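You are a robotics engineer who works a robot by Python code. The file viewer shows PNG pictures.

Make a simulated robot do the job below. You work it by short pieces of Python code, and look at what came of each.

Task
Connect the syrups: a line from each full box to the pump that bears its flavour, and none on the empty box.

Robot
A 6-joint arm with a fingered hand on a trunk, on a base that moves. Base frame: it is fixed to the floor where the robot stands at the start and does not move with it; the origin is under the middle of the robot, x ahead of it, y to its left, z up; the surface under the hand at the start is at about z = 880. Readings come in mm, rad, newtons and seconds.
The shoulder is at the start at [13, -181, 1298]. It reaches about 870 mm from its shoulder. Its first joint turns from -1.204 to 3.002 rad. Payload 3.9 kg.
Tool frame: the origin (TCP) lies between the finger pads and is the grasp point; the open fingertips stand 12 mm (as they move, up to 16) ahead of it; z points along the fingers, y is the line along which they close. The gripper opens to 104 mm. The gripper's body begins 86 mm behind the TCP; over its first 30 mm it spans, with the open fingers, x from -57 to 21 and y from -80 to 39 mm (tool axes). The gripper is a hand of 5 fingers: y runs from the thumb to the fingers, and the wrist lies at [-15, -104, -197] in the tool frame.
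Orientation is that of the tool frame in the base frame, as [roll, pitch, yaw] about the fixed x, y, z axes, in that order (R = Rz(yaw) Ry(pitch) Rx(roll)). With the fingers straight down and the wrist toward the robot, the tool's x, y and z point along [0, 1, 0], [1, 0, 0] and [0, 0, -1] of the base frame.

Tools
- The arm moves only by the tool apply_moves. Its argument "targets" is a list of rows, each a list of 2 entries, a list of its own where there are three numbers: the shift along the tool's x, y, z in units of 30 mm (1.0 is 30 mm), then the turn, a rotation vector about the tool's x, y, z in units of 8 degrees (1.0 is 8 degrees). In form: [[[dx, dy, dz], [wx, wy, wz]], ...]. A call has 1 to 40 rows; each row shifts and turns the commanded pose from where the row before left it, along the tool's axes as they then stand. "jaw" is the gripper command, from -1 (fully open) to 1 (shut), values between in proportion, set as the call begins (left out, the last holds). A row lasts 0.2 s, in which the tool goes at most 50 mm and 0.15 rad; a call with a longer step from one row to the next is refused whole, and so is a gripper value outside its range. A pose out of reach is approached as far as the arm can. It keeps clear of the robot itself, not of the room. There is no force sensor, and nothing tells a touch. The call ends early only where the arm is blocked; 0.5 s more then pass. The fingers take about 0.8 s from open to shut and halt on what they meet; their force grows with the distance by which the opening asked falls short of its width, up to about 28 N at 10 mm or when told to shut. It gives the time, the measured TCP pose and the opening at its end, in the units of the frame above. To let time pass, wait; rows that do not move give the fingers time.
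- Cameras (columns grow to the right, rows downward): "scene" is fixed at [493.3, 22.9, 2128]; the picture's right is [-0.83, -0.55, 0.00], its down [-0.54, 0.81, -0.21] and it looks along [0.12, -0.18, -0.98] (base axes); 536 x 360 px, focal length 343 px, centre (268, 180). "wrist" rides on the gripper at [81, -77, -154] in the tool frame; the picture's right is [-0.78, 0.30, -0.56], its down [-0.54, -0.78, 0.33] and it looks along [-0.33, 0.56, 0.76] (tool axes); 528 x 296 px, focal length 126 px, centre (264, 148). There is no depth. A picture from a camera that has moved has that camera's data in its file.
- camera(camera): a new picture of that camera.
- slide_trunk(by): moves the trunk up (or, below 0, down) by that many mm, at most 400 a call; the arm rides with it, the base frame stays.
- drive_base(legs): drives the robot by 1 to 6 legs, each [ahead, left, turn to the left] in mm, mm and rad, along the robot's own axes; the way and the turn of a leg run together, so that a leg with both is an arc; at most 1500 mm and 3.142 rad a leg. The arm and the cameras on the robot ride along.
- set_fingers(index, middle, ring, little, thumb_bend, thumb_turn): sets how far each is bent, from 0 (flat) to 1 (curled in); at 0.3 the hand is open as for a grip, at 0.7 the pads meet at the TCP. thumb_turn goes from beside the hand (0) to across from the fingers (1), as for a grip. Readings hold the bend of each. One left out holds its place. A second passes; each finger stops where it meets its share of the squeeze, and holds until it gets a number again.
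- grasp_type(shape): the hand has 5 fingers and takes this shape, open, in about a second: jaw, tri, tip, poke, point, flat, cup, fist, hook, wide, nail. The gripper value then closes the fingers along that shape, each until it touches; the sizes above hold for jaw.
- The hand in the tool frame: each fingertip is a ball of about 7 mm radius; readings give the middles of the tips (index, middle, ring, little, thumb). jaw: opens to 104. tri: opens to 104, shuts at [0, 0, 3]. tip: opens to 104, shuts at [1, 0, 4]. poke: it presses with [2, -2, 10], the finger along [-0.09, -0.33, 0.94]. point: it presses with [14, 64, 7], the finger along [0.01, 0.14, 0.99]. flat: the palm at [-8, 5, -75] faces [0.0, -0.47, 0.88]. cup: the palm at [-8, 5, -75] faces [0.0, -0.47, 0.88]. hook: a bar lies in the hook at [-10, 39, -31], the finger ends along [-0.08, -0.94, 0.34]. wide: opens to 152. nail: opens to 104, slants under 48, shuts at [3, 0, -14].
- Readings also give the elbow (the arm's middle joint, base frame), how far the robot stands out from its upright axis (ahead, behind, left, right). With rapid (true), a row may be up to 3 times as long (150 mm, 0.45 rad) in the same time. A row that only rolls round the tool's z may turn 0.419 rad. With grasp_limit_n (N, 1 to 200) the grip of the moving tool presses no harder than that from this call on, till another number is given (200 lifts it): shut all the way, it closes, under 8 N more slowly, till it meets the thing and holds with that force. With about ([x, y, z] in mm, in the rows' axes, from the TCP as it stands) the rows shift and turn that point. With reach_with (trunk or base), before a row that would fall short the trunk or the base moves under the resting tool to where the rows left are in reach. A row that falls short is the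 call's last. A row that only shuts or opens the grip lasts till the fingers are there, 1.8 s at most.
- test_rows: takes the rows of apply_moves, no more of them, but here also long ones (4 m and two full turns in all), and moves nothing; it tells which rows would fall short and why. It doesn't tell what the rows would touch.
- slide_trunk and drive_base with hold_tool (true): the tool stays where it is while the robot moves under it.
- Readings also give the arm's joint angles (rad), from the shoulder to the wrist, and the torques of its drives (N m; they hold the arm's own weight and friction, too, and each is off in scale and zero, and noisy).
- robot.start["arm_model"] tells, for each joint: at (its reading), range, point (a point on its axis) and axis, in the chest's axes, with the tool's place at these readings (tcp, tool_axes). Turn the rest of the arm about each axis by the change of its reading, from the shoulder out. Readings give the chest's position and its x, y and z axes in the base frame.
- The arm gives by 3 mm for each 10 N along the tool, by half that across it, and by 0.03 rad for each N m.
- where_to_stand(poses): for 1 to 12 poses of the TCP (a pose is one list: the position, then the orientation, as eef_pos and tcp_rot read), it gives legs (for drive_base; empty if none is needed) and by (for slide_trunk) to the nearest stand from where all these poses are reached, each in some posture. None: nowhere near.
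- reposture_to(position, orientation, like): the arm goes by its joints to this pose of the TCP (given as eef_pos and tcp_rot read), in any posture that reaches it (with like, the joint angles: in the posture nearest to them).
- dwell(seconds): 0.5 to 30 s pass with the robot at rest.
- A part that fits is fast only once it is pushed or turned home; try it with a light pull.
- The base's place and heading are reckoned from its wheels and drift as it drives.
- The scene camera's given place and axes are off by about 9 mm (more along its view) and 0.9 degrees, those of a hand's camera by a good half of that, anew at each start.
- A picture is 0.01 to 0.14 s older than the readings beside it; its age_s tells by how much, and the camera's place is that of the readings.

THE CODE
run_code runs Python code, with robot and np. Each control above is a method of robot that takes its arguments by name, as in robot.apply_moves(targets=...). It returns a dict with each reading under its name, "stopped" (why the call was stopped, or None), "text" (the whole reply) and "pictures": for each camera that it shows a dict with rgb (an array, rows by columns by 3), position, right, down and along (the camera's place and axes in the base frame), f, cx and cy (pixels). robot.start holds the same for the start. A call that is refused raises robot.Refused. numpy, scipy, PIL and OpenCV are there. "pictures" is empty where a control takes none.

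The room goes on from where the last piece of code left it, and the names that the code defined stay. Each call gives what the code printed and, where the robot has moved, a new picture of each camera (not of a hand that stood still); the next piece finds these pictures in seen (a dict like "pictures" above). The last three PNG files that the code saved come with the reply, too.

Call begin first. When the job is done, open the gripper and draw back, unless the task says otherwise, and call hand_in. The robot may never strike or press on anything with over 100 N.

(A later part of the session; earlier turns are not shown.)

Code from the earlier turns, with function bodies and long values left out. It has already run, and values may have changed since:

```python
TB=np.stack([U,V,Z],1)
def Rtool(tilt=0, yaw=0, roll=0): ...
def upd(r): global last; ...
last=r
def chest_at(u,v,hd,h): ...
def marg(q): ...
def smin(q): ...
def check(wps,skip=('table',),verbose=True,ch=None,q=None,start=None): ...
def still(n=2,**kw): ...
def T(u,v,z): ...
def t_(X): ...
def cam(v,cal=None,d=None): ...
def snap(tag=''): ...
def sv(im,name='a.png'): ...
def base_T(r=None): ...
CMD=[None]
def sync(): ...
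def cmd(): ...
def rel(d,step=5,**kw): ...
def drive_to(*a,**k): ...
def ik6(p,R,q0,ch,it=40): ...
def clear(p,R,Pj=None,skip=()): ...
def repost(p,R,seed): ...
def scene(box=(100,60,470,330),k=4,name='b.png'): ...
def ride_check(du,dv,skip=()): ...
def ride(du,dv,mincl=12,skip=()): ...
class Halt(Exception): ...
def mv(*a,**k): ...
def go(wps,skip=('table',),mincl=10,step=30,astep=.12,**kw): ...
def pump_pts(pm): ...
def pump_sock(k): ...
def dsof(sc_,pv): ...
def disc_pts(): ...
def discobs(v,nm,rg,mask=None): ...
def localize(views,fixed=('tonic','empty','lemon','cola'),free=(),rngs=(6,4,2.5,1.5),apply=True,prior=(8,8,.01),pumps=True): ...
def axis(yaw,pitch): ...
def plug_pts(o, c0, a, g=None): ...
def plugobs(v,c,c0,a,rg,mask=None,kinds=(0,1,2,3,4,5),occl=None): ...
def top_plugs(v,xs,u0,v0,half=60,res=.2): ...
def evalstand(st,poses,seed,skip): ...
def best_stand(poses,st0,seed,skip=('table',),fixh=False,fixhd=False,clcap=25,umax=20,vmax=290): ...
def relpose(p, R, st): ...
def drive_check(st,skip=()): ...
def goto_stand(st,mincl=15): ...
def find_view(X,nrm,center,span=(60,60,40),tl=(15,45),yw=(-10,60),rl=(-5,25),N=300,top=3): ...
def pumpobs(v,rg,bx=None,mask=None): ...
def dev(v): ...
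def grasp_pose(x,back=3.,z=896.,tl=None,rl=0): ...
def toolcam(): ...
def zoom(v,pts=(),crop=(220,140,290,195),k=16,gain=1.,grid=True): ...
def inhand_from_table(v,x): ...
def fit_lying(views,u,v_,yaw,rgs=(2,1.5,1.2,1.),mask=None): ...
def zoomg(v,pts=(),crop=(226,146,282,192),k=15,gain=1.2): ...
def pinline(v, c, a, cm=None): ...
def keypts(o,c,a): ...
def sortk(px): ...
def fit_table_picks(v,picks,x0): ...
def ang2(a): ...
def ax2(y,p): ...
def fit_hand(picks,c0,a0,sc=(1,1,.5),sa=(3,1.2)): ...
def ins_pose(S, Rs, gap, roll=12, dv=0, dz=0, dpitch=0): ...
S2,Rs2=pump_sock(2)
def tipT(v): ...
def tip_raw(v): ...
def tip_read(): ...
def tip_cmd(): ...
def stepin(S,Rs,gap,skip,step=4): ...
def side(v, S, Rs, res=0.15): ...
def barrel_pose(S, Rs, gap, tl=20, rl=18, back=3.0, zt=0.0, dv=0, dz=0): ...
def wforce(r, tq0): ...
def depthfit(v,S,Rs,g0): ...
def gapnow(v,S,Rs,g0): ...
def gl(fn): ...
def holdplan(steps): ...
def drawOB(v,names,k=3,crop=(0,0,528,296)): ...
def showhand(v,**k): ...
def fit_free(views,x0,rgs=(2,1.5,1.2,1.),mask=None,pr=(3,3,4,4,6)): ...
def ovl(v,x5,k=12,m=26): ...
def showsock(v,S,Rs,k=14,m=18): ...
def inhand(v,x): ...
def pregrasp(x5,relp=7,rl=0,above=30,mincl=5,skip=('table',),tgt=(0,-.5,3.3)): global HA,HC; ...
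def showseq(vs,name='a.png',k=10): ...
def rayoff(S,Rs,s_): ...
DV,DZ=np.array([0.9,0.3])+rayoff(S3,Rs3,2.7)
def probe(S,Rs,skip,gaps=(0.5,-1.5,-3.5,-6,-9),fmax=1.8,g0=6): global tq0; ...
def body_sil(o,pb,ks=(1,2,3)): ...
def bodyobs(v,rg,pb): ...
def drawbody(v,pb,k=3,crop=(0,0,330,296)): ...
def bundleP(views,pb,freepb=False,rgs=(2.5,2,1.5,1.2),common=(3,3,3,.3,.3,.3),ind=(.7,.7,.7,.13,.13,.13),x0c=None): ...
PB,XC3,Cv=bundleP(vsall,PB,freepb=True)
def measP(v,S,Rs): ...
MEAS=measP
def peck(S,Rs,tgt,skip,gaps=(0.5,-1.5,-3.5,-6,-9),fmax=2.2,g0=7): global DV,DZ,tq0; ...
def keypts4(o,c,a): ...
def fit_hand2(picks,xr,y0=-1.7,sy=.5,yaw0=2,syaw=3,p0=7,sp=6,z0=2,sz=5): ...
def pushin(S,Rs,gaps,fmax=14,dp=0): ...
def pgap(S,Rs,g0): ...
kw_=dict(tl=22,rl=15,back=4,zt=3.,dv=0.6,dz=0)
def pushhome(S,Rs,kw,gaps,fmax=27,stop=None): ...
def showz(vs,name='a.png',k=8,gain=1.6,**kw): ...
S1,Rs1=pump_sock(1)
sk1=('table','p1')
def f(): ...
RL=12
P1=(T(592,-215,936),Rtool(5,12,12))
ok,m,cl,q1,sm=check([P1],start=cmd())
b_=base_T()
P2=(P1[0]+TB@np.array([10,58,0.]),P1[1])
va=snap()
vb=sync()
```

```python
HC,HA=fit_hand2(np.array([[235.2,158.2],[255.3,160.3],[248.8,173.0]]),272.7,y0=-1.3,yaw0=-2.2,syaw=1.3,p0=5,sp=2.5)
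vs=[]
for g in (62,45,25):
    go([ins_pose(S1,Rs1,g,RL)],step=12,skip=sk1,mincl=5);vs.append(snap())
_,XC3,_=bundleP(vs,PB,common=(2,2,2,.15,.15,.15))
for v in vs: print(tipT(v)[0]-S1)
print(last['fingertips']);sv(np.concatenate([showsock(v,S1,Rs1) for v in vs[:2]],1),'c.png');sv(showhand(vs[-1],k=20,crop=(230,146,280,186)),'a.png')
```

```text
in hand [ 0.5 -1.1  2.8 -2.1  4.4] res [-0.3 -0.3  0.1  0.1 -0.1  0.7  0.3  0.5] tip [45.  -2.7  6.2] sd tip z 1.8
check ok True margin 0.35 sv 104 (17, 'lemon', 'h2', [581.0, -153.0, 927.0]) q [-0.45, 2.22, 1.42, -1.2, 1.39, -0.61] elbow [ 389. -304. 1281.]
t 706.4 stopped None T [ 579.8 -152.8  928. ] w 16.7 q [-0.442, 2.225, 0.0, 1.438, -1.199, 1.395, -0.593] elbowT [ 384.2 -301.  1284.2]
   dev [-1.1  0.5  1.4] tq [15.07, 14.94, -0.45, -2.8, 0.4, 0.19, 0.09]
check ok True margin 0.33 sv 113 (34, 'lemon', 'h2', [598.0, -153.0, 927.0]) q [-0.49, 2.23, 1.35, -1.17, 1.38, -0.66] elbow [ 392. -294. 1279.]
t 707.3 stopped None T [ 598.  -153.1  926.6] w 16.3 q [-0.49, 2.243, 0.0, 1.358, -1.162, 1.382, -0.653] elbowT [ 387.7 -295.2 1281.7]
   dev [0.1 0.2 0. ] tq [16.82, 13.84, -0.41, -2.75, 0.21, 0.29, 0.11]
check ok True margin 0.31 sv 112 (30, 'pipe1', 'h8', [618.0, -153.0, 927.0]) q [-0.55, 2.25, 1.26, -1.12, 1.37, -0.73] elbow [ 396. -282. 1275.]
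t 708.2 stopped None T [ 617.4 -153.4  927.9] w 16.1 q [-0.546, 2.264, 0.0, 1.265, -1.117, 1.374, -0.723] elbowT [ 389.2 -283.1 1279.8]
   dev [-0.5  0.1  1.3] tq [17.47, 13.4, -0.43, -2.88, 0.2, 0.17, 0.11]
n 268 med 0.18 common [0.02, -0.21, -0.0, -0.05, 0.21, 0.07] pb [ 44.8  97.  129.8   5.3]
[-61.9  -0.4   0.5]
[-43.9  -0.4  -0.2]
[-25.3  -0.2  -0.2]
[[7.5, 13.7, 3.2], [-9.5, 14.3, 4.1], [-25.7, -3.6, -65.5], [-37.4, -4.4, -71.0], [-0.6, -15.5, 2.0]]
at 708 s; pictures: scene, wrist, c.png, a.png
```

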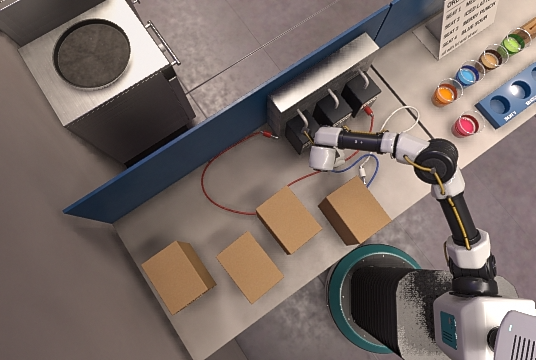

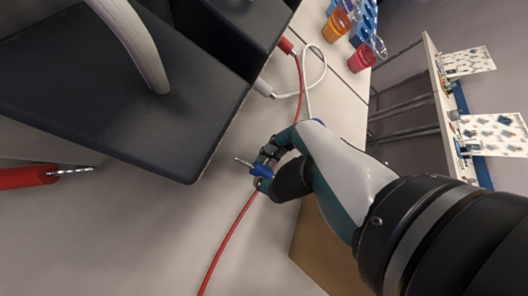

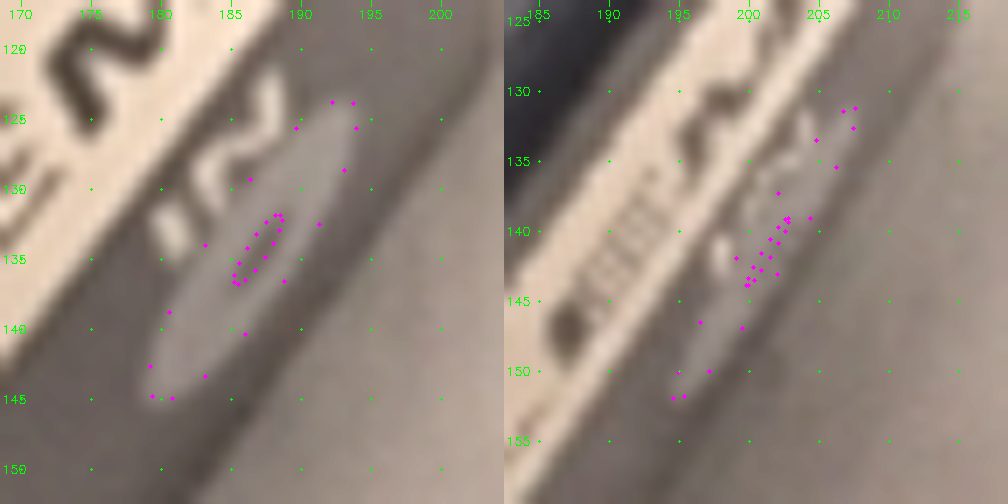

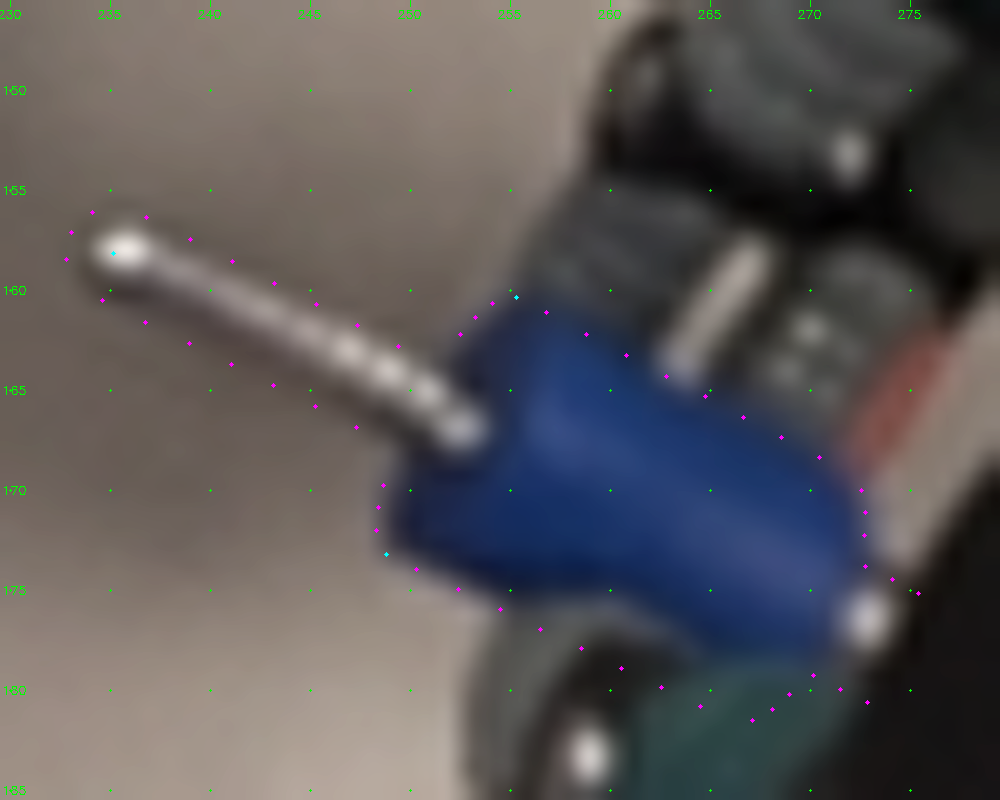

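```python
HC,HA=fit_hand2(np.array([[235.2,158.5],[255.3,160.4],[248.8,173.1]]),272.9,y0=-1.2,yaw0=-2.4,syaw=1.2,p0=5,sp=2.)
BIAS=np.array([0.3,0.1])
ok_,vs=peck(S1,Rs1,(0,0),sk1,g0=8,gaps=(0,-2,-4.5,-7.5));showseq(vs)
if not ok_:
    mv([ins_pose(S1,Rs1,18,RL,DV,DZ)],step=10,test=False);va=snap();sv(showhand(va,k=20,crop=(230,146,280,186)),'c.png')
```

```text
in hand [ 0.3 -1.   2.8 -2.4  5. ] res [-0.3 -0.4  0.1  0.1  0.4  0.8 -0.   0.4] tip [44.7 -2.9  6.7] sd tip z 1.6
check ok True margin 0.29 sv 110 (26, 'pipe1', 'h8', [632.0, -153.0, 927.0]) q [-0.6, 2.27, 1.18, -1.08, 1.36, -0.78] elbow [ 400. -272. 1270.]
t 709.2 stopped None T [ 634.6 -153.   927.5] w 16.1 q [-0.593, 2.279, 0.0, 1.189, -1.082, 1.363, -0.766] elbowT [ 396.2 -269.4 1272.5]
   dev [-0.5  0.1  0.8] tq [16.96, 14.09, -0.6, -3.49, 0.3, 0.15, -0.02]
  at [-7.8 -0.3  0.3]
t 711.3 stopped None T [ 637.2 -150.3  927. ] w 16.2 q [-0.607, 2.286, 0.0, 1.171, -1.072, 1.36, -0.777] elbowT [ 394.5 -270.2 1270.9]
   dev [-0.9  2.7  0.6] tq [17.36, 14.0, -0.43, -3.39, 0.29, 0.16, 0.02]
  at [-4.6  0.9  0. ]
t 713.4 stopped None T [ 641.5 -151.2  926. ] w 16.3 q [-0.621, 2.29, 0.0, 1.147, -1.059, 1.36, -0.794] elbowT [ 397.5 -265.9 1270.1]
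   dev [-1.6  2.  -0.4] tq [17.31, 13.88, -0.46, -3.74, 0.29, 0.16, 0.01]
   gap 0 F [-0.1 -0.  -0.6] tip [ 0.   0.6 -0.1]
t 715.2 stopped None T [ 644.9 -151.3  926.5] w 16.3 q [-0.63, 2.292, 0.0, 1.133, -1.052, 1.36, -0.803] elbowT [ 398.5 -264.9 1270.5]
   dev [-0.2  2.   0.1] tq [18.08, 14.01, -0.42, -3.55, 0.25, 0.16, 0.02]
   gap -2 F [-0.1  0.1 -0.8] tip [ 2.3  0.  -0.4]
t 717.0 stopped None T [ 647.  -151.2  924.6] w 16.1 q [-0.637, 2.293, 0.0, 1.122, -1.047, 1.358, -0.81] elbowT [ 397.9 -262.8 1266.8]
   dev [-0.5  2.1 -1.8] tq [17.59, 13.74, -0.49, -3.66, 0.26, 0.19, -0.01]
   gap -4.5 F [-0.   0.1 -0.6] tip [ 4.5  0.1 -1. ]
t 718.0 stopped None T [ 649.5 -151.4  927.2] w 16.1 q [-0.648, 2.297, 0.0, 1.105, -1.038, 1.36, -0.824] elbowT [ 400.1 -262.7 1267.3]
   dev [-1.   1.9  0.8] tq [18.07, 13.67, -0.41, -3.47, 0.21, 0.13, 0.07]
   gap -7.5 F [-0.3  0.2 -0.3] tip [ 7.7 -0.1 -0.4]
at 718 s; pictures: scene, wrist, a.png
```

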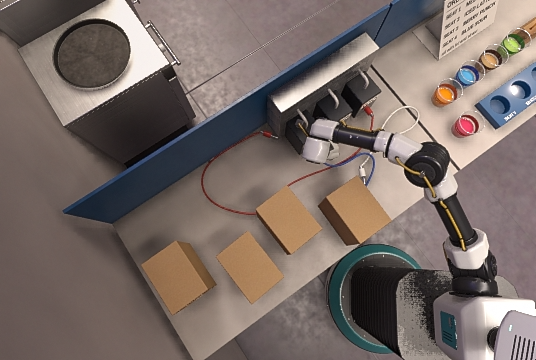

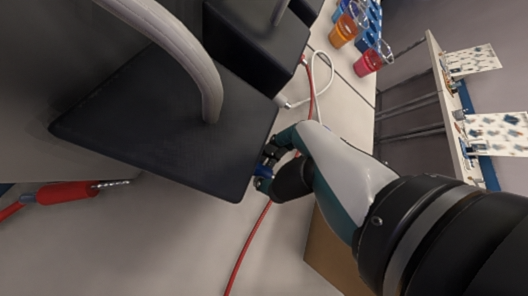

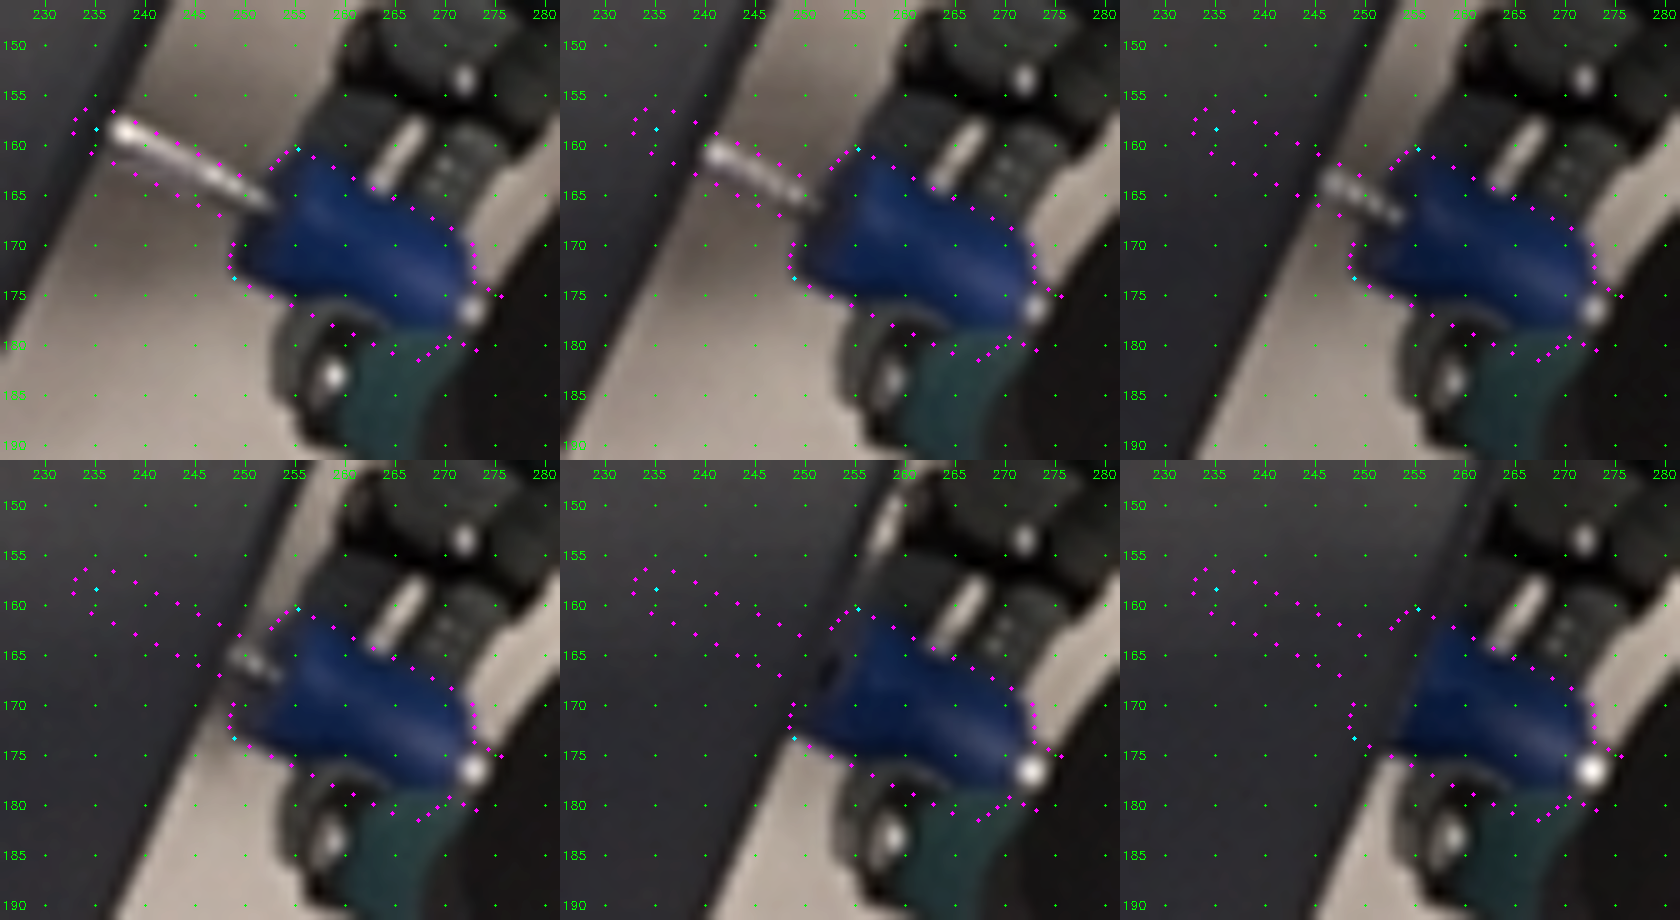

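```python
vs=pushin(S1,Rs1,(-12,-16,-20,-22.5),fmax=9)
mv([ins_pose(S1,Rs1,-19.5,RL,DV,DZ)],step=3,test=False);still(4,jaw=.36)
p,R=cmd();p2,R2=barrel_pose(S1,Rs1,12,**kw_)
go([(p-R[:,2]*40+TB@np.array([-8,0,0.]),R),(p2-R2[:,2]*50,R2)],skip=sk1,mincl=-3,step=12)
v=snap();MEAS(v,S1,Rs1);gB=depthfit(v,S1,Rs1,12);sv(side(v,S1,Rs1),'c.png')
upd(robot.grasp_type(shape='tip'));still(2,jaw=.35)
go([barrel_pose(S1,Rs1,gB[0] if 8<gB[0]<18 else 12,**kw_)],skip=sk1,mincl=-3,step=10)
va=snap();MEAS(va,S1,Rs1);c_=cam(va)
print('barrel in hand',c_['R'].T@(S1-Rs1[:,0]*(gB[0]+14.65)-c_['p']),dev(va));sv(zoomg(va),'a.png')
```

```text
t 719.1 stopped None T [ 653.9 -152.6  925.6] w 16.4 q [-0.665, 2.3, 0.0, 1.08, -1.025, 1.361, -0.841] elbowT [ 402.5 -258.9 1263.4]
   dev [-1.2  0.8 -0.8] tq [18.58, 13.88, -0.33, -4.75, -0.16, -0.47, 0.18]
   gap -12 F [-3.7  0.1 -0.8] tip [11.  -0.6 -0.2] [7.5, 13.7, 3.2] [-2.0, -16.7, 2.2]
t 720.1 stopped None T [ 658.  -153.2  926.8] w 15.7 q [-0.681, 2.306, 0.0, 1.052, -1.009, 1.365, -0.86] elbowT [ 400.3 -257.1 1262.7]
   dev [-1.1  0.2  0.4] tq [20.1, 13.73, -0.44, -4.65, -0.35, -0.61, 0.28]
   gap -16 F [-4.6  0.4 -1. ] tip [14.2 -0.8  0. ] [7.5, 13.7, 3.2] [-0.8, -15.7, 1.8]
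t 720.7 stopped None T [ 660.2 -152.4  926.2] w 15.4 q [-0.695, 2.309, 0.0, 1.035, -0.998, 1.365, -0.871] elbowT [ 399.7 -254.2 1264.1]
   dev [-2.9  1.  -0.2] tq [19.2, 13.74, -0.4, -5.7, -0.46, -1.09, 0.25]
   gap -20 F [-6.9 -0.1 -0.5] tip [17.8 -0.3 -0.1] [7.5, 13.7, 3.2] [-1.4, -16.4, 2.4]
t 721.4 stopped None T [ 661.8 -152.5  927.6] w 15.3 q [-0.703, 2.313, 0.0, 1.021, -0.988, 1.367, -0.881] elbowT [ 402.7 -250.7 1256.8]
   dev [-3.8  0.9  1.2] tq [19.38, 13.88, -0.55, -6.25, -0.76, -1.66, 0.39]
   gap -22.5 F [-9.9 -0.1  0.5] tip [18.1 -0.2 -0.1] [8.9, 12.8, 3.3] [-1.1, -16.2, 2.5]
FORCE
t 722.0 stopped None T [ 661.4 -152.6  927.7] w 15.3 q [-0.695, 2.309, 0.0, 1.033, -0.997, 1.365, -0.873] elbowT [ 403.7 -253.2 1263.3]
   dev [-1.2  0.8  1.3] tq [19.58, 12.3, -0.32, -4.99, -0.56, -1.07, 0.37]
t 723.6 stopped None T [ 663.1 -151.7  926.7] w 34.3 q [-0.691, 2.309, 0.0, 1.037, -1.002, 1.361, -0.869] elbowT [ 404.2 -255.4 1260.5]
check ok True margin 0.27 sv 103 (17, 'p1', 'h3', [659.0, -156.0, 939.0]) q [-0.3, 2.17, 1.45, -1.45, 1.34, -0.43] elbow [ 378. -331. 1288.]
t 725.5 stopped None T [ 637.  -162.4  972.4] w 34.3 q [-0.307, 2.194, 0.0, 1.459, -1.436, 1.333, -0.417] elbowT [ 377.6 -328.3 1293.4]
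   dev [-0.8  1.7  0.8] tq [14.16, 16.39, -0.51, -2.89, 0.09, 0.06, -0.06]
gap 12.8 yaw 0.7 pitch 0.1 22
t 726.4 stopped None T [ 637.  -162.6  972.4] w 92.2 q [-0.305, 2.192, 0.0, 1.459, -1.438, 1.333, -0.417] elbowT [ 375.  -326.6 1294.3]
t 728.8 stopped None T [ 637.  -162.6  972.4] w 35.0 q [-0.305, 2.192, 0.0, 1.459, -1.438, 1.333, -0.417] elbowT [ 375.  -326.6 1294.3]
check ok True margin 0.33 sv 105 (29, 'lemon', 'w1', [656.0, -152.0, 927.0]) q [-0.5, 2.23, 1.36, -1.37, 1.18, -0.43] elbow [ 392. -293. 1278.]
t 730.2 stopped None T [ 654.7 -151.5  926.7] w 34.7 q [-0.496, 2.246, 0.0, 1.374, -1.363, 1.19, -0.412] elbowT [ 390.6 -292.6 1279.5]
   dev [-1.   0.6 -0.1] tq [17.12, 14.9, -0.39, -2.98, 0.06, 0.17, -0.05]
barrel in hand [3.7 0.2 4.5] (array([ 0. , -0.4,  0.1]), array([-0.1,  0.2, -0. ]))
at 730 s; pictures: scene, wrist, c.png, a.png
```

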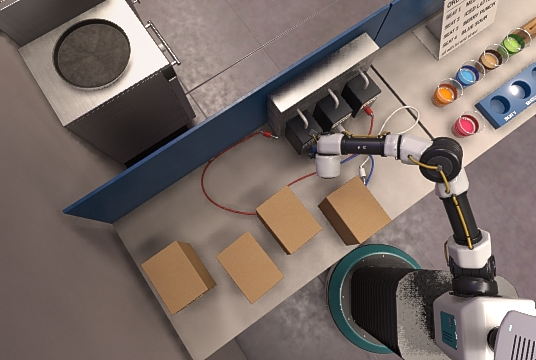

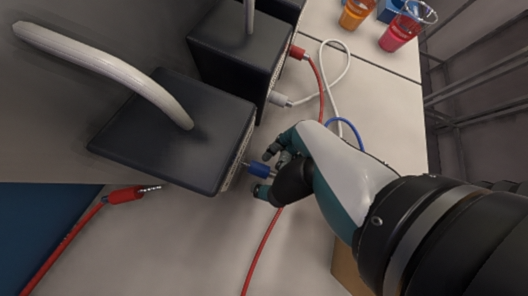

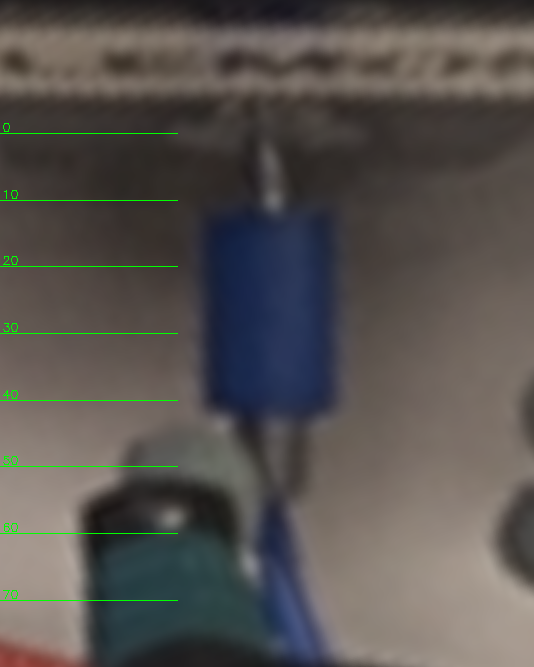

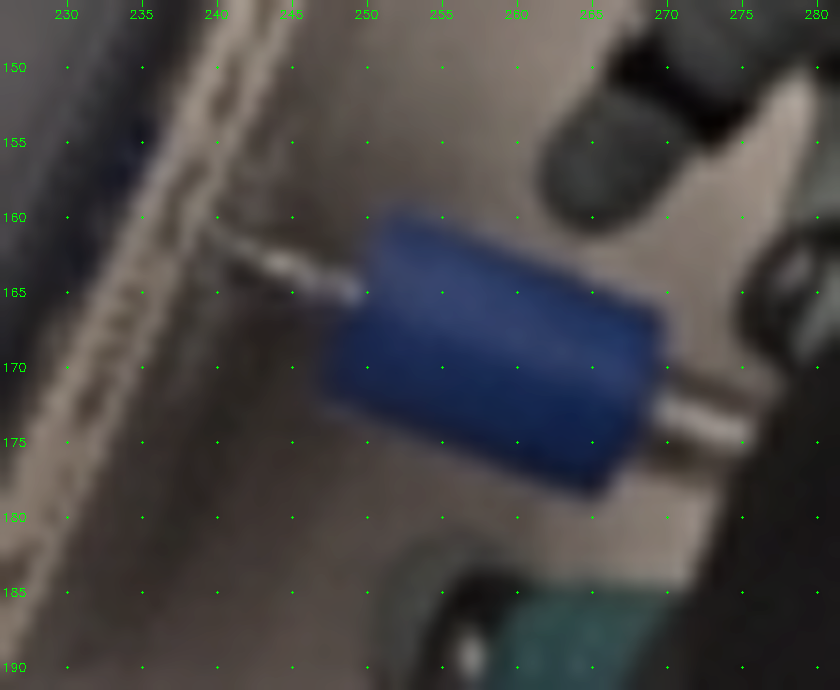

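```python
rel([0,0,-.8]);kw1=dict(kw_,dz=-.8)
still(4,jaw=.92);tq0=np.array(last['joint torques'])
vs=pushhome(S1,Rs1,kw1,(8,5,2,0,-2,-4,-6,-8,-10,-12),stop=-1.0);showz(vs)
mv([barrel_pose(S1,Rs1,-1.5,**kw1)],step=4,test=False);still(4,jaw=.35)
p,R=cmd();go([(p-R[:,2]*45,R),(T(620,-165,1020),Rtool(22,0,18))],skip=sk1,mincl=-3,step=12)
v=snap();MEAS(v,S1,Rs1);sv(np.concatenate([side(v,S1,Rs1),side(v,S2,Rs2)],1),'c.png');scene((150,70,450,280),4)
```

```text
t 730.7 stopped None T [ 654.5 -151.4  926.3] w 34.7 q [-0.499, 2.246, 0.0, 1.374, -1.361, 1.189, -0.412] elbowT [ 387.  -287.8 1283.1]
   dev [-1.2  0.8  0.3] tq [15.96, 14.73, -0.47, -3.29, 0.0, 0.05, 0.04]
t 732.4 stopped None T [ 654.5 -151.4  926.3] w 15.0 q [-0.499, 2.246, 0.0, 1.374, -1.361, 1.189, -0.412] elbowT [ 387.  -287.8 1283.1]
t 733.2 stopped None T [ 656.8 -151.2  925.9] w 14.9 q [-0.511, 2.25, 0.0, 1.354, -1.346, 1.185, -0.428] elbowT [ 390.9 -288.3 1280.7]
   dev [-3.7  1.  -0.1] tq [17.36, 15.38, -0.51, -5.78, -1.52, -0.62, 0.26]
  cmd 8 F [-8.2  1.3  0.5] gap by hand 11.6
t 733.7 stopped None T [ 656.6 -151.6  927. ] w 14.9 q [-0.518, 2.251, 0.0, 1.344, -1.337, 1.185, -0.44] elbowT [ 391.8 -286.3 1281.4]
   dev [-6.9  0.6  1. ] tq [18.45, 14.95, -0.49, -7.06, -2.37, -1.12, 0.43]
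  cmd 5 F [-13.3   2.1   1.4] gap by hand 10.9
t 734.5 stopped None T [ 659.3 -150.4  926.3] w 14.9 q [-0.527, 2.253, 0.0, 1.33, -1.326, 1.183, -0.45] elbowT [ 393.3 -285.5 1278.7]
   dev [-7.3  1.8  0.3] tq [18.64, 15.41, -0.51, -7.96, -3.02, -1.53, 0.55]
  cmd 2 F [-17.3   2.7   2.4] gap by hand 9.6
t 735.0 stopped None T [ 659.6 -149.5  926.2] w 14.9 q [-0.532, 2.257, 0.0, 1.321, -1.321, 1.182, -0.457] elbowT [ 391.7 -283.8 1281.7]
   dev [-8.9  2.7  0.2] tq [18.83, 14.62, -0.5, -8.3, -3.32, -1.69, 0.6]
  cmd 0 F [-19.2   3.3   3.5] gap by hand 8.4
t 735.5 stopped None T [ 662.2 -151.6  927.6] w 14.9 q [-0.539, 2.258, 0.0, 1.311, -1.312, 1.18, -0.464] elbowT [ 391.9 -281.9 1282.4]
   dev [-8.3  0.6  1.6] tq [18.55, 15.31, -0.39, -8.33, -3.36, -1.77, 0.56]
  cmd -2 F [-19.5   3.3   3.6] gap by hand 6.7
t 736.0 stopped None T [ 662.9 -151.9  927.8] w 14.6 q [-0.543, 2.258, 0.0, 1.302, -1.307, 1.18, -0.473] elbowT [ 391.9 -281.9 1282.4]
   dev [-9.7  0.3  1.8] tq [18.55, 14.22, -0.4, -8.87, -3.72, -1.84, 0.63]
  cmd -4 F [-21.5   4.4   4.7] gap by hand 5.7
t 736.5 stopped None T [ 663.1 -151.4  927.9] w 14.5 q [-0.548, 2.26, 0.0, 1.293, -1.3, 1.178, -0.48] elbowT [ 395.9 -279.3 1278.3]
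   dev [-11.5   0.8   1.9] tq [19.07, 15.25, -0.38, -9.24, -3.77, -2.14, 0.63]
  cmd -6 F [-22.4   3.6   3.7] gap by hand 4.5
t 737.1 stopped None T [ 665.8 -150.3  927.4] w 14.4 q [-0.553, 2.262, 0.0, 1.285, -1.295, 1.178, -0.489] elbowT [ 393.5 -285.5 1276.9]
   dev [-10.8   1.9   1.4] tq [19.28, 14.15, -0.41, -9.7, -4.17, -2.21, 0.73]
  cmd -8 F [-24.4   4.8   4.7] gap by hand 2.9
t 737.5 stopped None T [ 667.3 -151.2  928.1] w 14.4 q [-0.559, 2.262, 0.0, 1.278, -1.29, 1.176, -0.492] elbowT [ 393.9 -284.5 1277.2]
   dev [-11.3   1.1   2.1] tq [18.53, 14.56, -0.52, -9.78, -4.32, -2.32, 0.75]
  cmd -10 F [-25.5   5.1   5.8] gap by hand 1.7
t 738.0 stopped None T [ 668.3 -150.5  927.3] w 14.3 q [-0.565, 2.265, 0.0, 1.265, -1.283, 1.175, -0.501] elbowT [ 397.9 -278.2 1274.8]
   dev [-12.3   1.8   1.3] tq [19.07, 13.83, -0.5, -9.99, -4.52, -2.56, 0.76]
  cmd -12 F [-27.2   5.2   6.6] gap by hand 0.2
t 739.1 stopped None T [ 668.3 -150.7  927.5] w 14.3 q [-0.543, 2.262, 0.0, 1.3, -1.312, 1.176, -0.468] elbowT [ 391.6 -283.6 1277.7]
   dev [-1.7  1.5  1.5] tq [17.38, 14.24, -0.53, -5.07, -1.69, -0.91, 0.24]
t 740.8 stopped None T [ 670.1 -151.3  927. ] w 33.9 q [-0.539, 2.26, 0.0, 1.304, -1.321, 1.171, -0.466] elbowT [ 391.9 -285.3 1279.9]
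check ok True margin 0.33 sv 97 (34, 'p1', 'h3', [664.0, -156.0, 939.0]) q [-0.11, 2.13, 1.51, -1.47, 1.45, -0.45] elbow [ 363. -363. 1295.]
t 743.2 stopped None T [ 618.  -162.9 1021.5] w 33.9 q [-0.12, 2.155, 0.0, 1.517, -1.45, 1.449, -0.44] elbowT [ 360.7 -360.  1300.5]
   dev [-2.   2.1  1.5] tq [12.07, 17.36, -0.55, -2.65, 0.16, 0.04, -0.07]
at 743 s; pictures: scene, wrist, a.png, c.png, b.png
```

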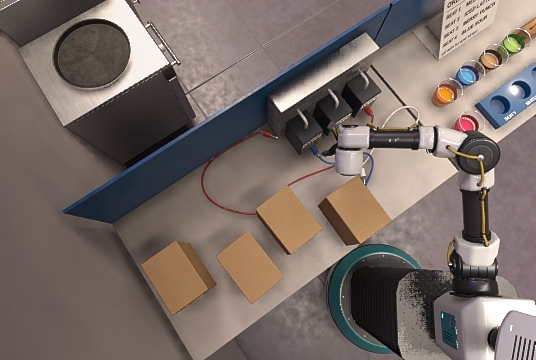

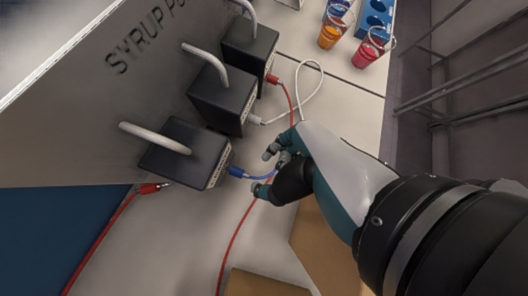

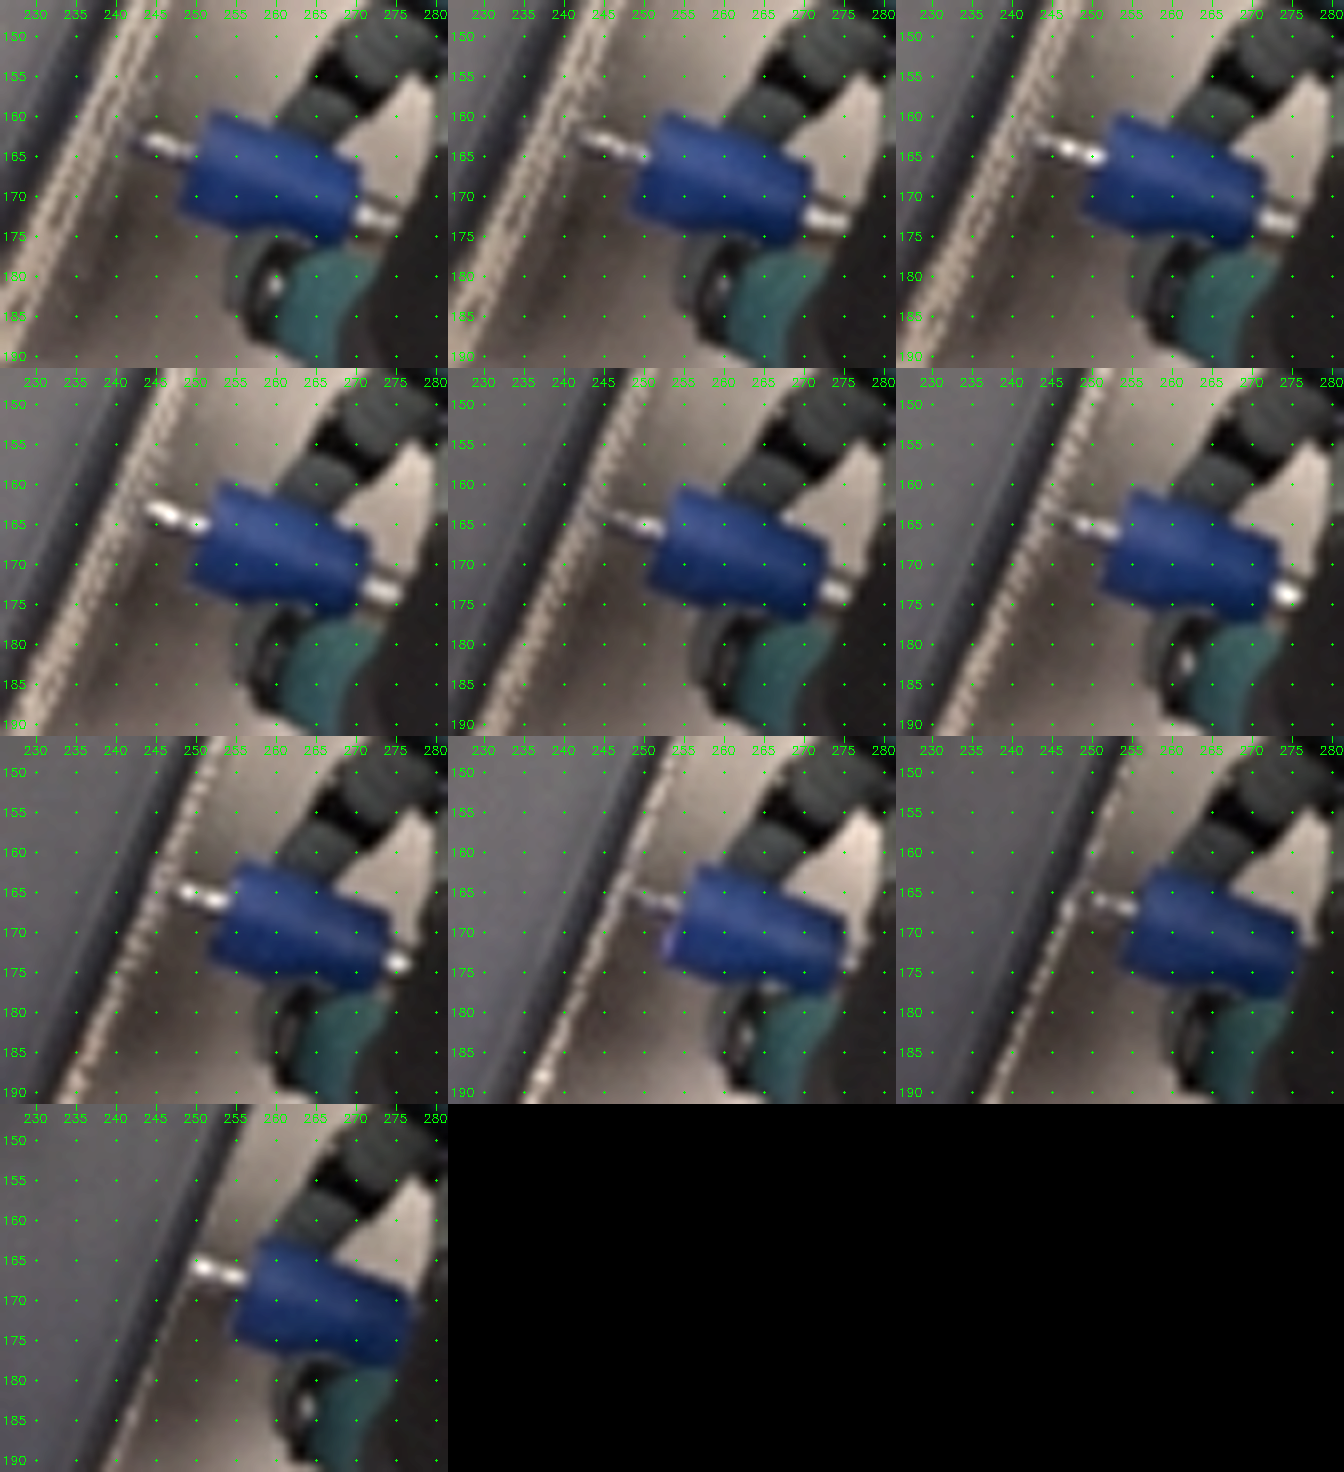

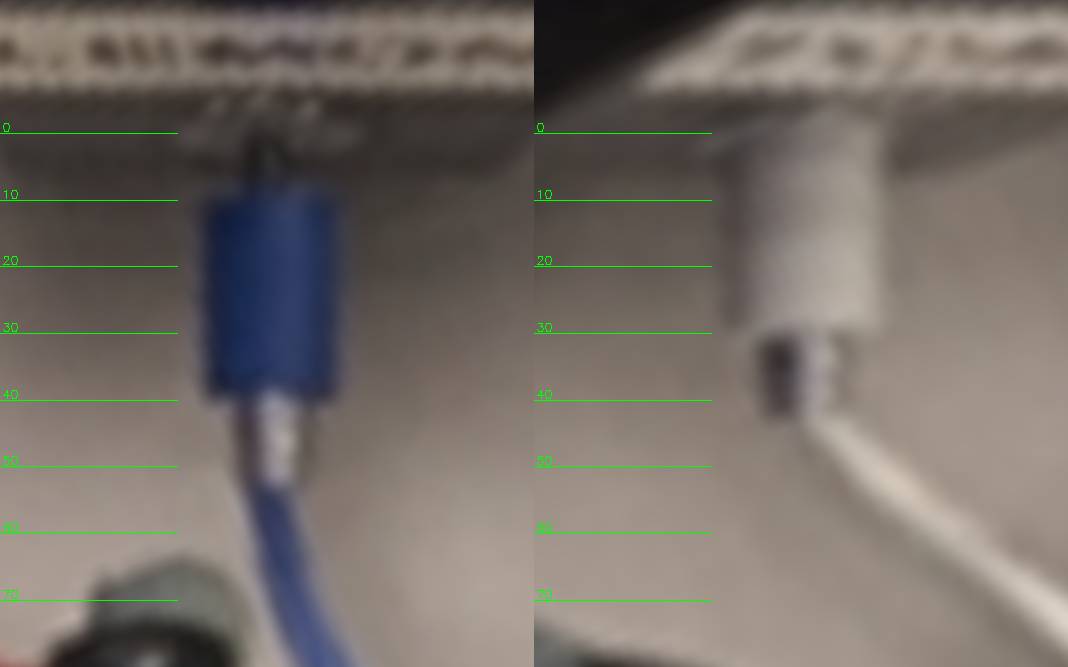

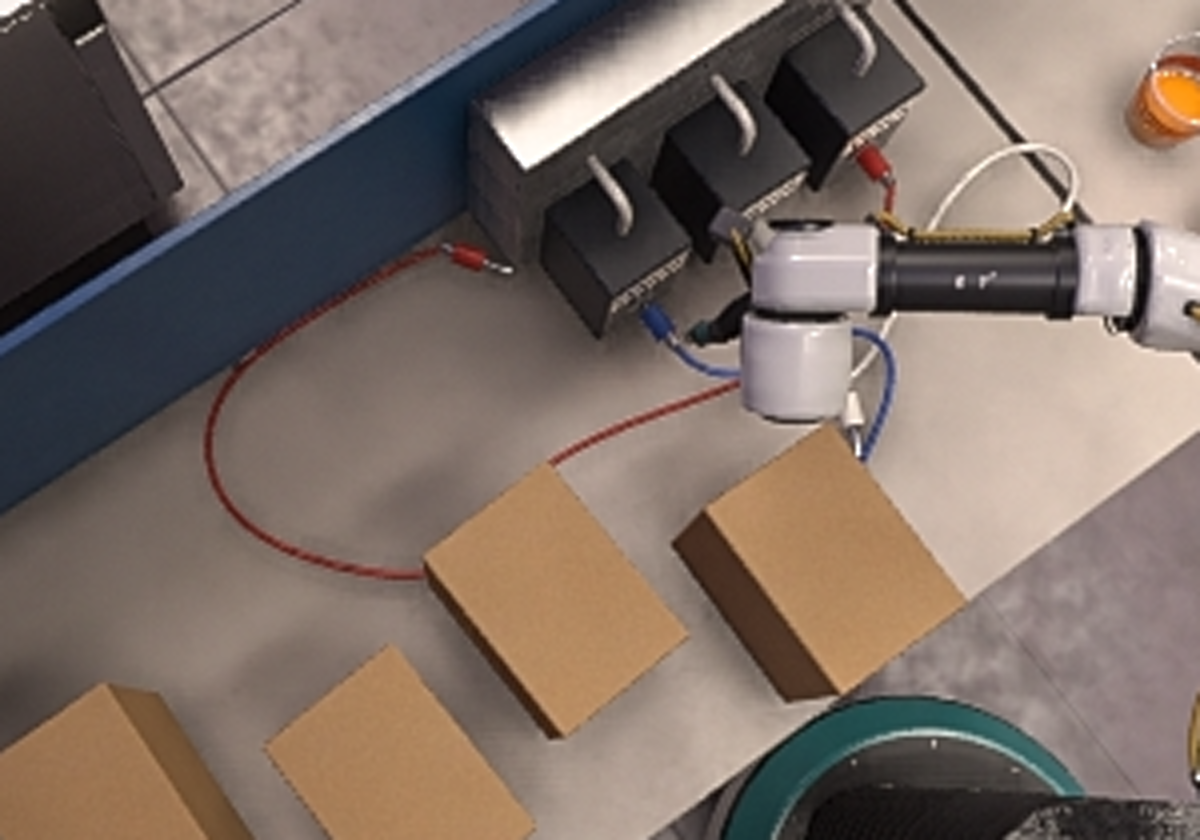

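```python
gB=depthfit(v,S1,Rs1,10)
kw1=dict(kw_,dv=.6,dz=.5)
p,R=barrel_pose(S1,Rs1,10,**kw1);go([(p-R[:,2]*45,R),(p,R)],skip=sk1,mincl=-3,step=12)
va=snap();MEAS(va,S1,Rs1);c_=cam(va);print('barrel in hand',c_['R'].T@(S1-Rs1[:,0]*(10+14.65)-c_['p']))
tq0=np.array(last['joint torques']);still(4,jaw=.92);print('after closing',wforce(last,tq0))
def handgap(v,S,Rs,kw): C=cam(v);return -(Rs.T@(C['p']+C['R']@[0,0,kw['zt']]-S))[0]-14.65-kw['back']
def wiggle(S,Rs,kw,g,offs,stop=5.):
    vs=[]
    for a,b in offs:
        k2=dict(kw,dv=kw['dv']+a,dz=kw['dz']+b);mv([barrel_pose(S,Rs,g,**k2)],step=4,test=False);F=Rs.T@wforce(last,tq0);v=snap();MEAS(v,S,Rs);vs.append(v);gg=handgap(v,S,Rs,kw)
        print('  off',a,b,'F',F,'gap by hand %.1f'%gg)
        if gg<stop: return k2,vs
    return None,vs
k2,vs=wiggle(S1,Rs1,kw1,1.5,[(0,0),(0,1.5),(1.5,1.5),(1.5,0),(0,-1.5),(-1.5,0),(-1.5,1.5),(0,3),(3,0)],stop=5.5);showz(vs)
```

```text
gap 11.1 yaw 1.1 pitch 0.0 20
check ok True margin 0.33 sv 99 (32, 'lemon', 'w1', [659.0, -152.0, 927.0]) q [-0.51, 2.24, 1.34, -1.36, 1.18, -0.44] elbow [ 392. -291. 1277.]
t 745.5 stopped None T [ 658.5 -151.   928.7] w 33.9 q [-0.501, 2.246, 0.0, 1.361, -1.358, 1.183, -0.422] elbowT [ 391.6 -289.8 1279.2]
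   dev [-0.1  1.2  1.4] tq [16.12, 14.54, -0.36, -3.22, 0.04, 0.07, -0.08]
barrel in hand [3.  1.2 5. ]
t 747.3 stopped None T [ 658.4 -150.6  928.4] w 15.4 q [-0.501, 2.248, 0.0, 1.361, -1.358, 1.183, -0.422] elbowT [ 391.6 -289.8 1279.2]
after closing [-0.   1.3 -0.7]
t 748.2 stopped None T [ 659.3 -150.4  928. ] w 15.0 q [-0.52, 2.251, 0.0, 1.333, -1.333, 1.182, -0.45] elbowT [ 393.6 -287.5 1277.3]
   dev [-7.8  1.8  0.7] tq [18.57, 15.43, -0.36, -6.53, -2.3, -0.96, 0.37]
  off 0 0 F [-12.6   3.    0.7] gap by hand 7.3
t 748.6 stopped None T [ 659.8 -150.5  928.3] w 15.0 q [-0.522, 2.253, 0.0, 1.326, -1.326, 1.182, -0.456] elbowT [ 393.6 -287.5 1277.3]
   dev [-7.3  1.7 -0.5] tq [19.37, 16.31, -0.47, -7.59, -2.78, -1.07, 0.49]
  off 0 1.5 F [-14.6   3.8  -1.1] gap by hand 7.8
t 748.9 stopped None T [ 659.8 -150.3  928.3] w 15.1 q [-0.522, 2.253, 0.0, 1.326, -1.326, 1.182, -0.456] elbowT [ 393.6 -287.5 1277.3]
   dev [-7.3  0.4 -0.5] tq [19.82, 16.53, -0.45, -7.27, -2.64, -1.1, 0.6]
  off 1.5 1.5 F [-14.    3.3  -1.8] gap by hand 7.4
t 749.6 stopped None T [ 661.5 -149.8  928.2] w 14.9 q [-0.529, 2.258, 0.0, 1.325, -1.325, 1.178, -0.452] elbowT [ 393.1 -288.3 1277.7]
   dev [-5.5  0.9  0.9] tq [19.1, 14.66, -0.43, -6.6, -2.32, -1.3, 0.46]
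  off 1.5 0 F [-14.    2.1   1.6] gap by hand 6.5
t 750.2 stopped None T [ 661.9 -149.9  927.9] w 14.7 q [-0.527, 2.255, 0.0, 1.326, -1.328, 1.178, -0.452] elbowT [ 393.7 -287.4 1277.9]
   dev [-5.1  2.2  2.1] tq [17.5, 14.1, -0.46, -6.25, -2.22, -1.01, 0.49]
  off 0 -1.5 F [-13.2   3.1   3. ] gap by hand 6.2
t 750.7 stopped None T [ 662.  -149.7  925.6] w 14.9 q [-0.522, 2.25, 0.0, 1.328, -1.333, 1.178, -0.454] elbowT [ 392.1 -286.8 1279.5]
   dev [-5.   4.  -1.7] tq [18.26, 13.62, -0.57, -6.8, -2.47, -0.42, 0.45]
  off -1.5 0 F [-12.    5.4   0.7] gap by hand 6.3
t 751.2 stopped None T [ 662.  -149.9  926. ] w 14.8 q [-0.517, 2.248, 0.0, 1.33, -1.335, 1.18, -0.454] elbowT [ 392.2 -286.3 1281.7]
   dev [-5.   3.8 -2.8] tq [19.23, 14.05, -0.45, -6.55, -2.75, -0.3, 0.57]
  off -1.5 1.5 F [-12.3   6.4  -0. ] gap by hand 6.3
t 751.7 stopped None T [ 661.6 -150.6  928.7] w 14.8 q [-0.52, 2.251, 0.0, 1.328, -1.33, 1.182, -0.457] elbowT [ 390.7 -287.8 1280.4]
   dev [-5.4  1.6 -1.6] tq [20.11, 16.37, -0.53, -7.62, -2.58, -0.77, 0.56]
  off 0 3 F [-12.5   4.1  -3.7] gap by hand 6.4
t 752.4 stopped None T [ 662.4 -149.5  927.4] w 14.9 q [-0.531, 2.262, 0.0, 1.325, -1.323, 1.176, -0.452] elbowT [ 392.8 -282.9 1281.8]
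   dev [-4.7 -0.3  0.1] tq [18.72, 16.19, -0.36, -5.99, -1.27, -1.34, 0.39]
  off 3 0 F [-9.6 -1.1 -1.2] gap by hand 5.8
at 752 s; pictures: scene, wrist, a.png
```

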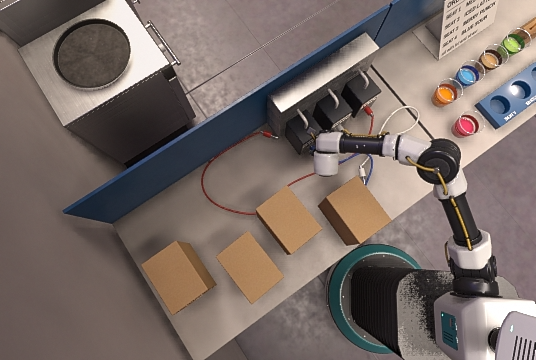

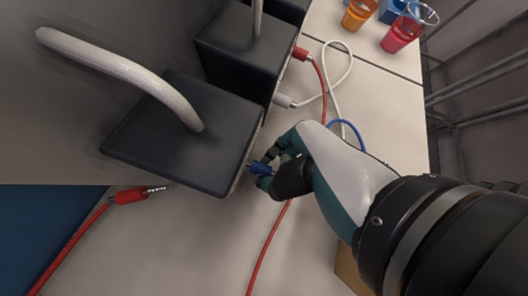

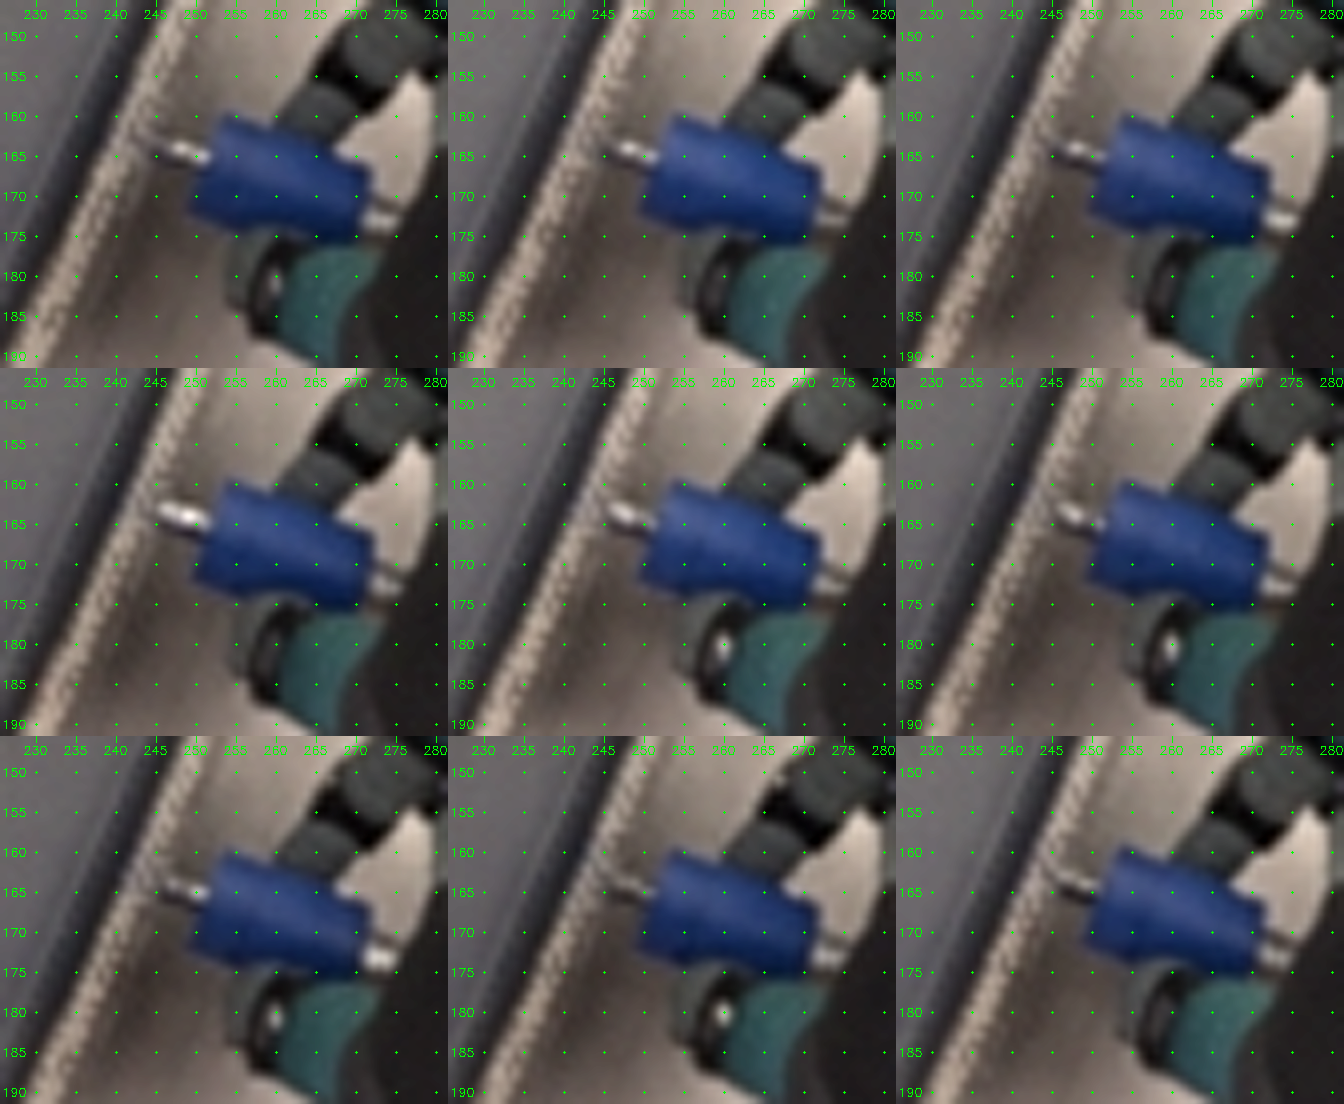

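```python
import inspect
kwb=dict(kw1,dv=3.4)
vs=pushhome(S1,Rs1,kwb,(-0.5,-2.5,-4.5,-6.5,-8.5),stop=-1)
sv(np.hstack([side(vs[0],S1,Rs1),side(vs[-1],S1,Rs1)]),'a.png') if True else None
```

```text
t 752.9 stopped None T [ 663.7 -149.7  927.6] w 14.9 q [-0.538, 2.264, 0.0, 1.316, -1.319, 1.173, -0.457] elbowT [ 392.8 -282.7 1279.1]
   dev [-5.3 -0.3  0.3] tq [18.64, 14.99, -0.38, -5.91, -1.29, -1.38, 0.24]
  cmd -0.5 F [-10.1  -1.    0.6] gap by hand 4.7
t 753.5 stopped None T [ 666.2 -150.7  926.2] w 14.9 q [-0.541, 2.265, 0.0, 1.307, -1.314, 1.173, -0.466] elbowT [ 391.3 -281.1 1282.7]
   dev [-4.8 -1.3 -1.1] tq [18.95, 15.94, -0.46, -5.91, -1.3, -1.34, 0.28]
  cmd -2.5 F [-9.6 -0.9 -0.8] gap by hand 2.7
t 754.2 stopped None T [ 668.6 -149.4  927.2] w 14.9 q [-0.548, 2.267, 0.0, 1.297, -1.307, 1.169, -0.473] elbowT [ 392.5 -279.7 1279.6]
   dev [-4.4  0.  -0.1] tq [19.13, 16.07, -0.44, -6.01, -1.28, -1.38, 0.28]
  cmd -4.5 F [-9.7 -1.1 -1.1] gap by hand 0.4
t 754.8 stopped None T [ 670.7 -149.8  927.4] w 14.9 q [-0.553, 2.269, 0.0, 1.288, -1.3, 1.169, -0.48] elbowT [ 394.7 -279.4 1278.9]
   dev [-4.4 -0.4  0.1] tq [19.25, 15.14, -0.49, -6.45, -1.44, -1.49, 0.33]
  cmd -6.5 F [-11.   -0.7  -0.5] gap by hand -1.3
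t 755.5 stopped None T [ 671.2 -149.7  927.5] w 14.9 q [-0.559, 2.271, 0.0, 1.279, -1.293, 1.168, -0.487] elbowT [ 393.6 -280.8 1277. ]
   dev [-5.9 -0.3  0.2] tq [20.26, 16.34, -0.35, -7.18, -1.83, -1.93, 0.42]
  cmd -8.5 F [-13.6  -1.1  -1.3] gap by hand -1.8
at 756 s; pictures: scene, wrist, a.png
```

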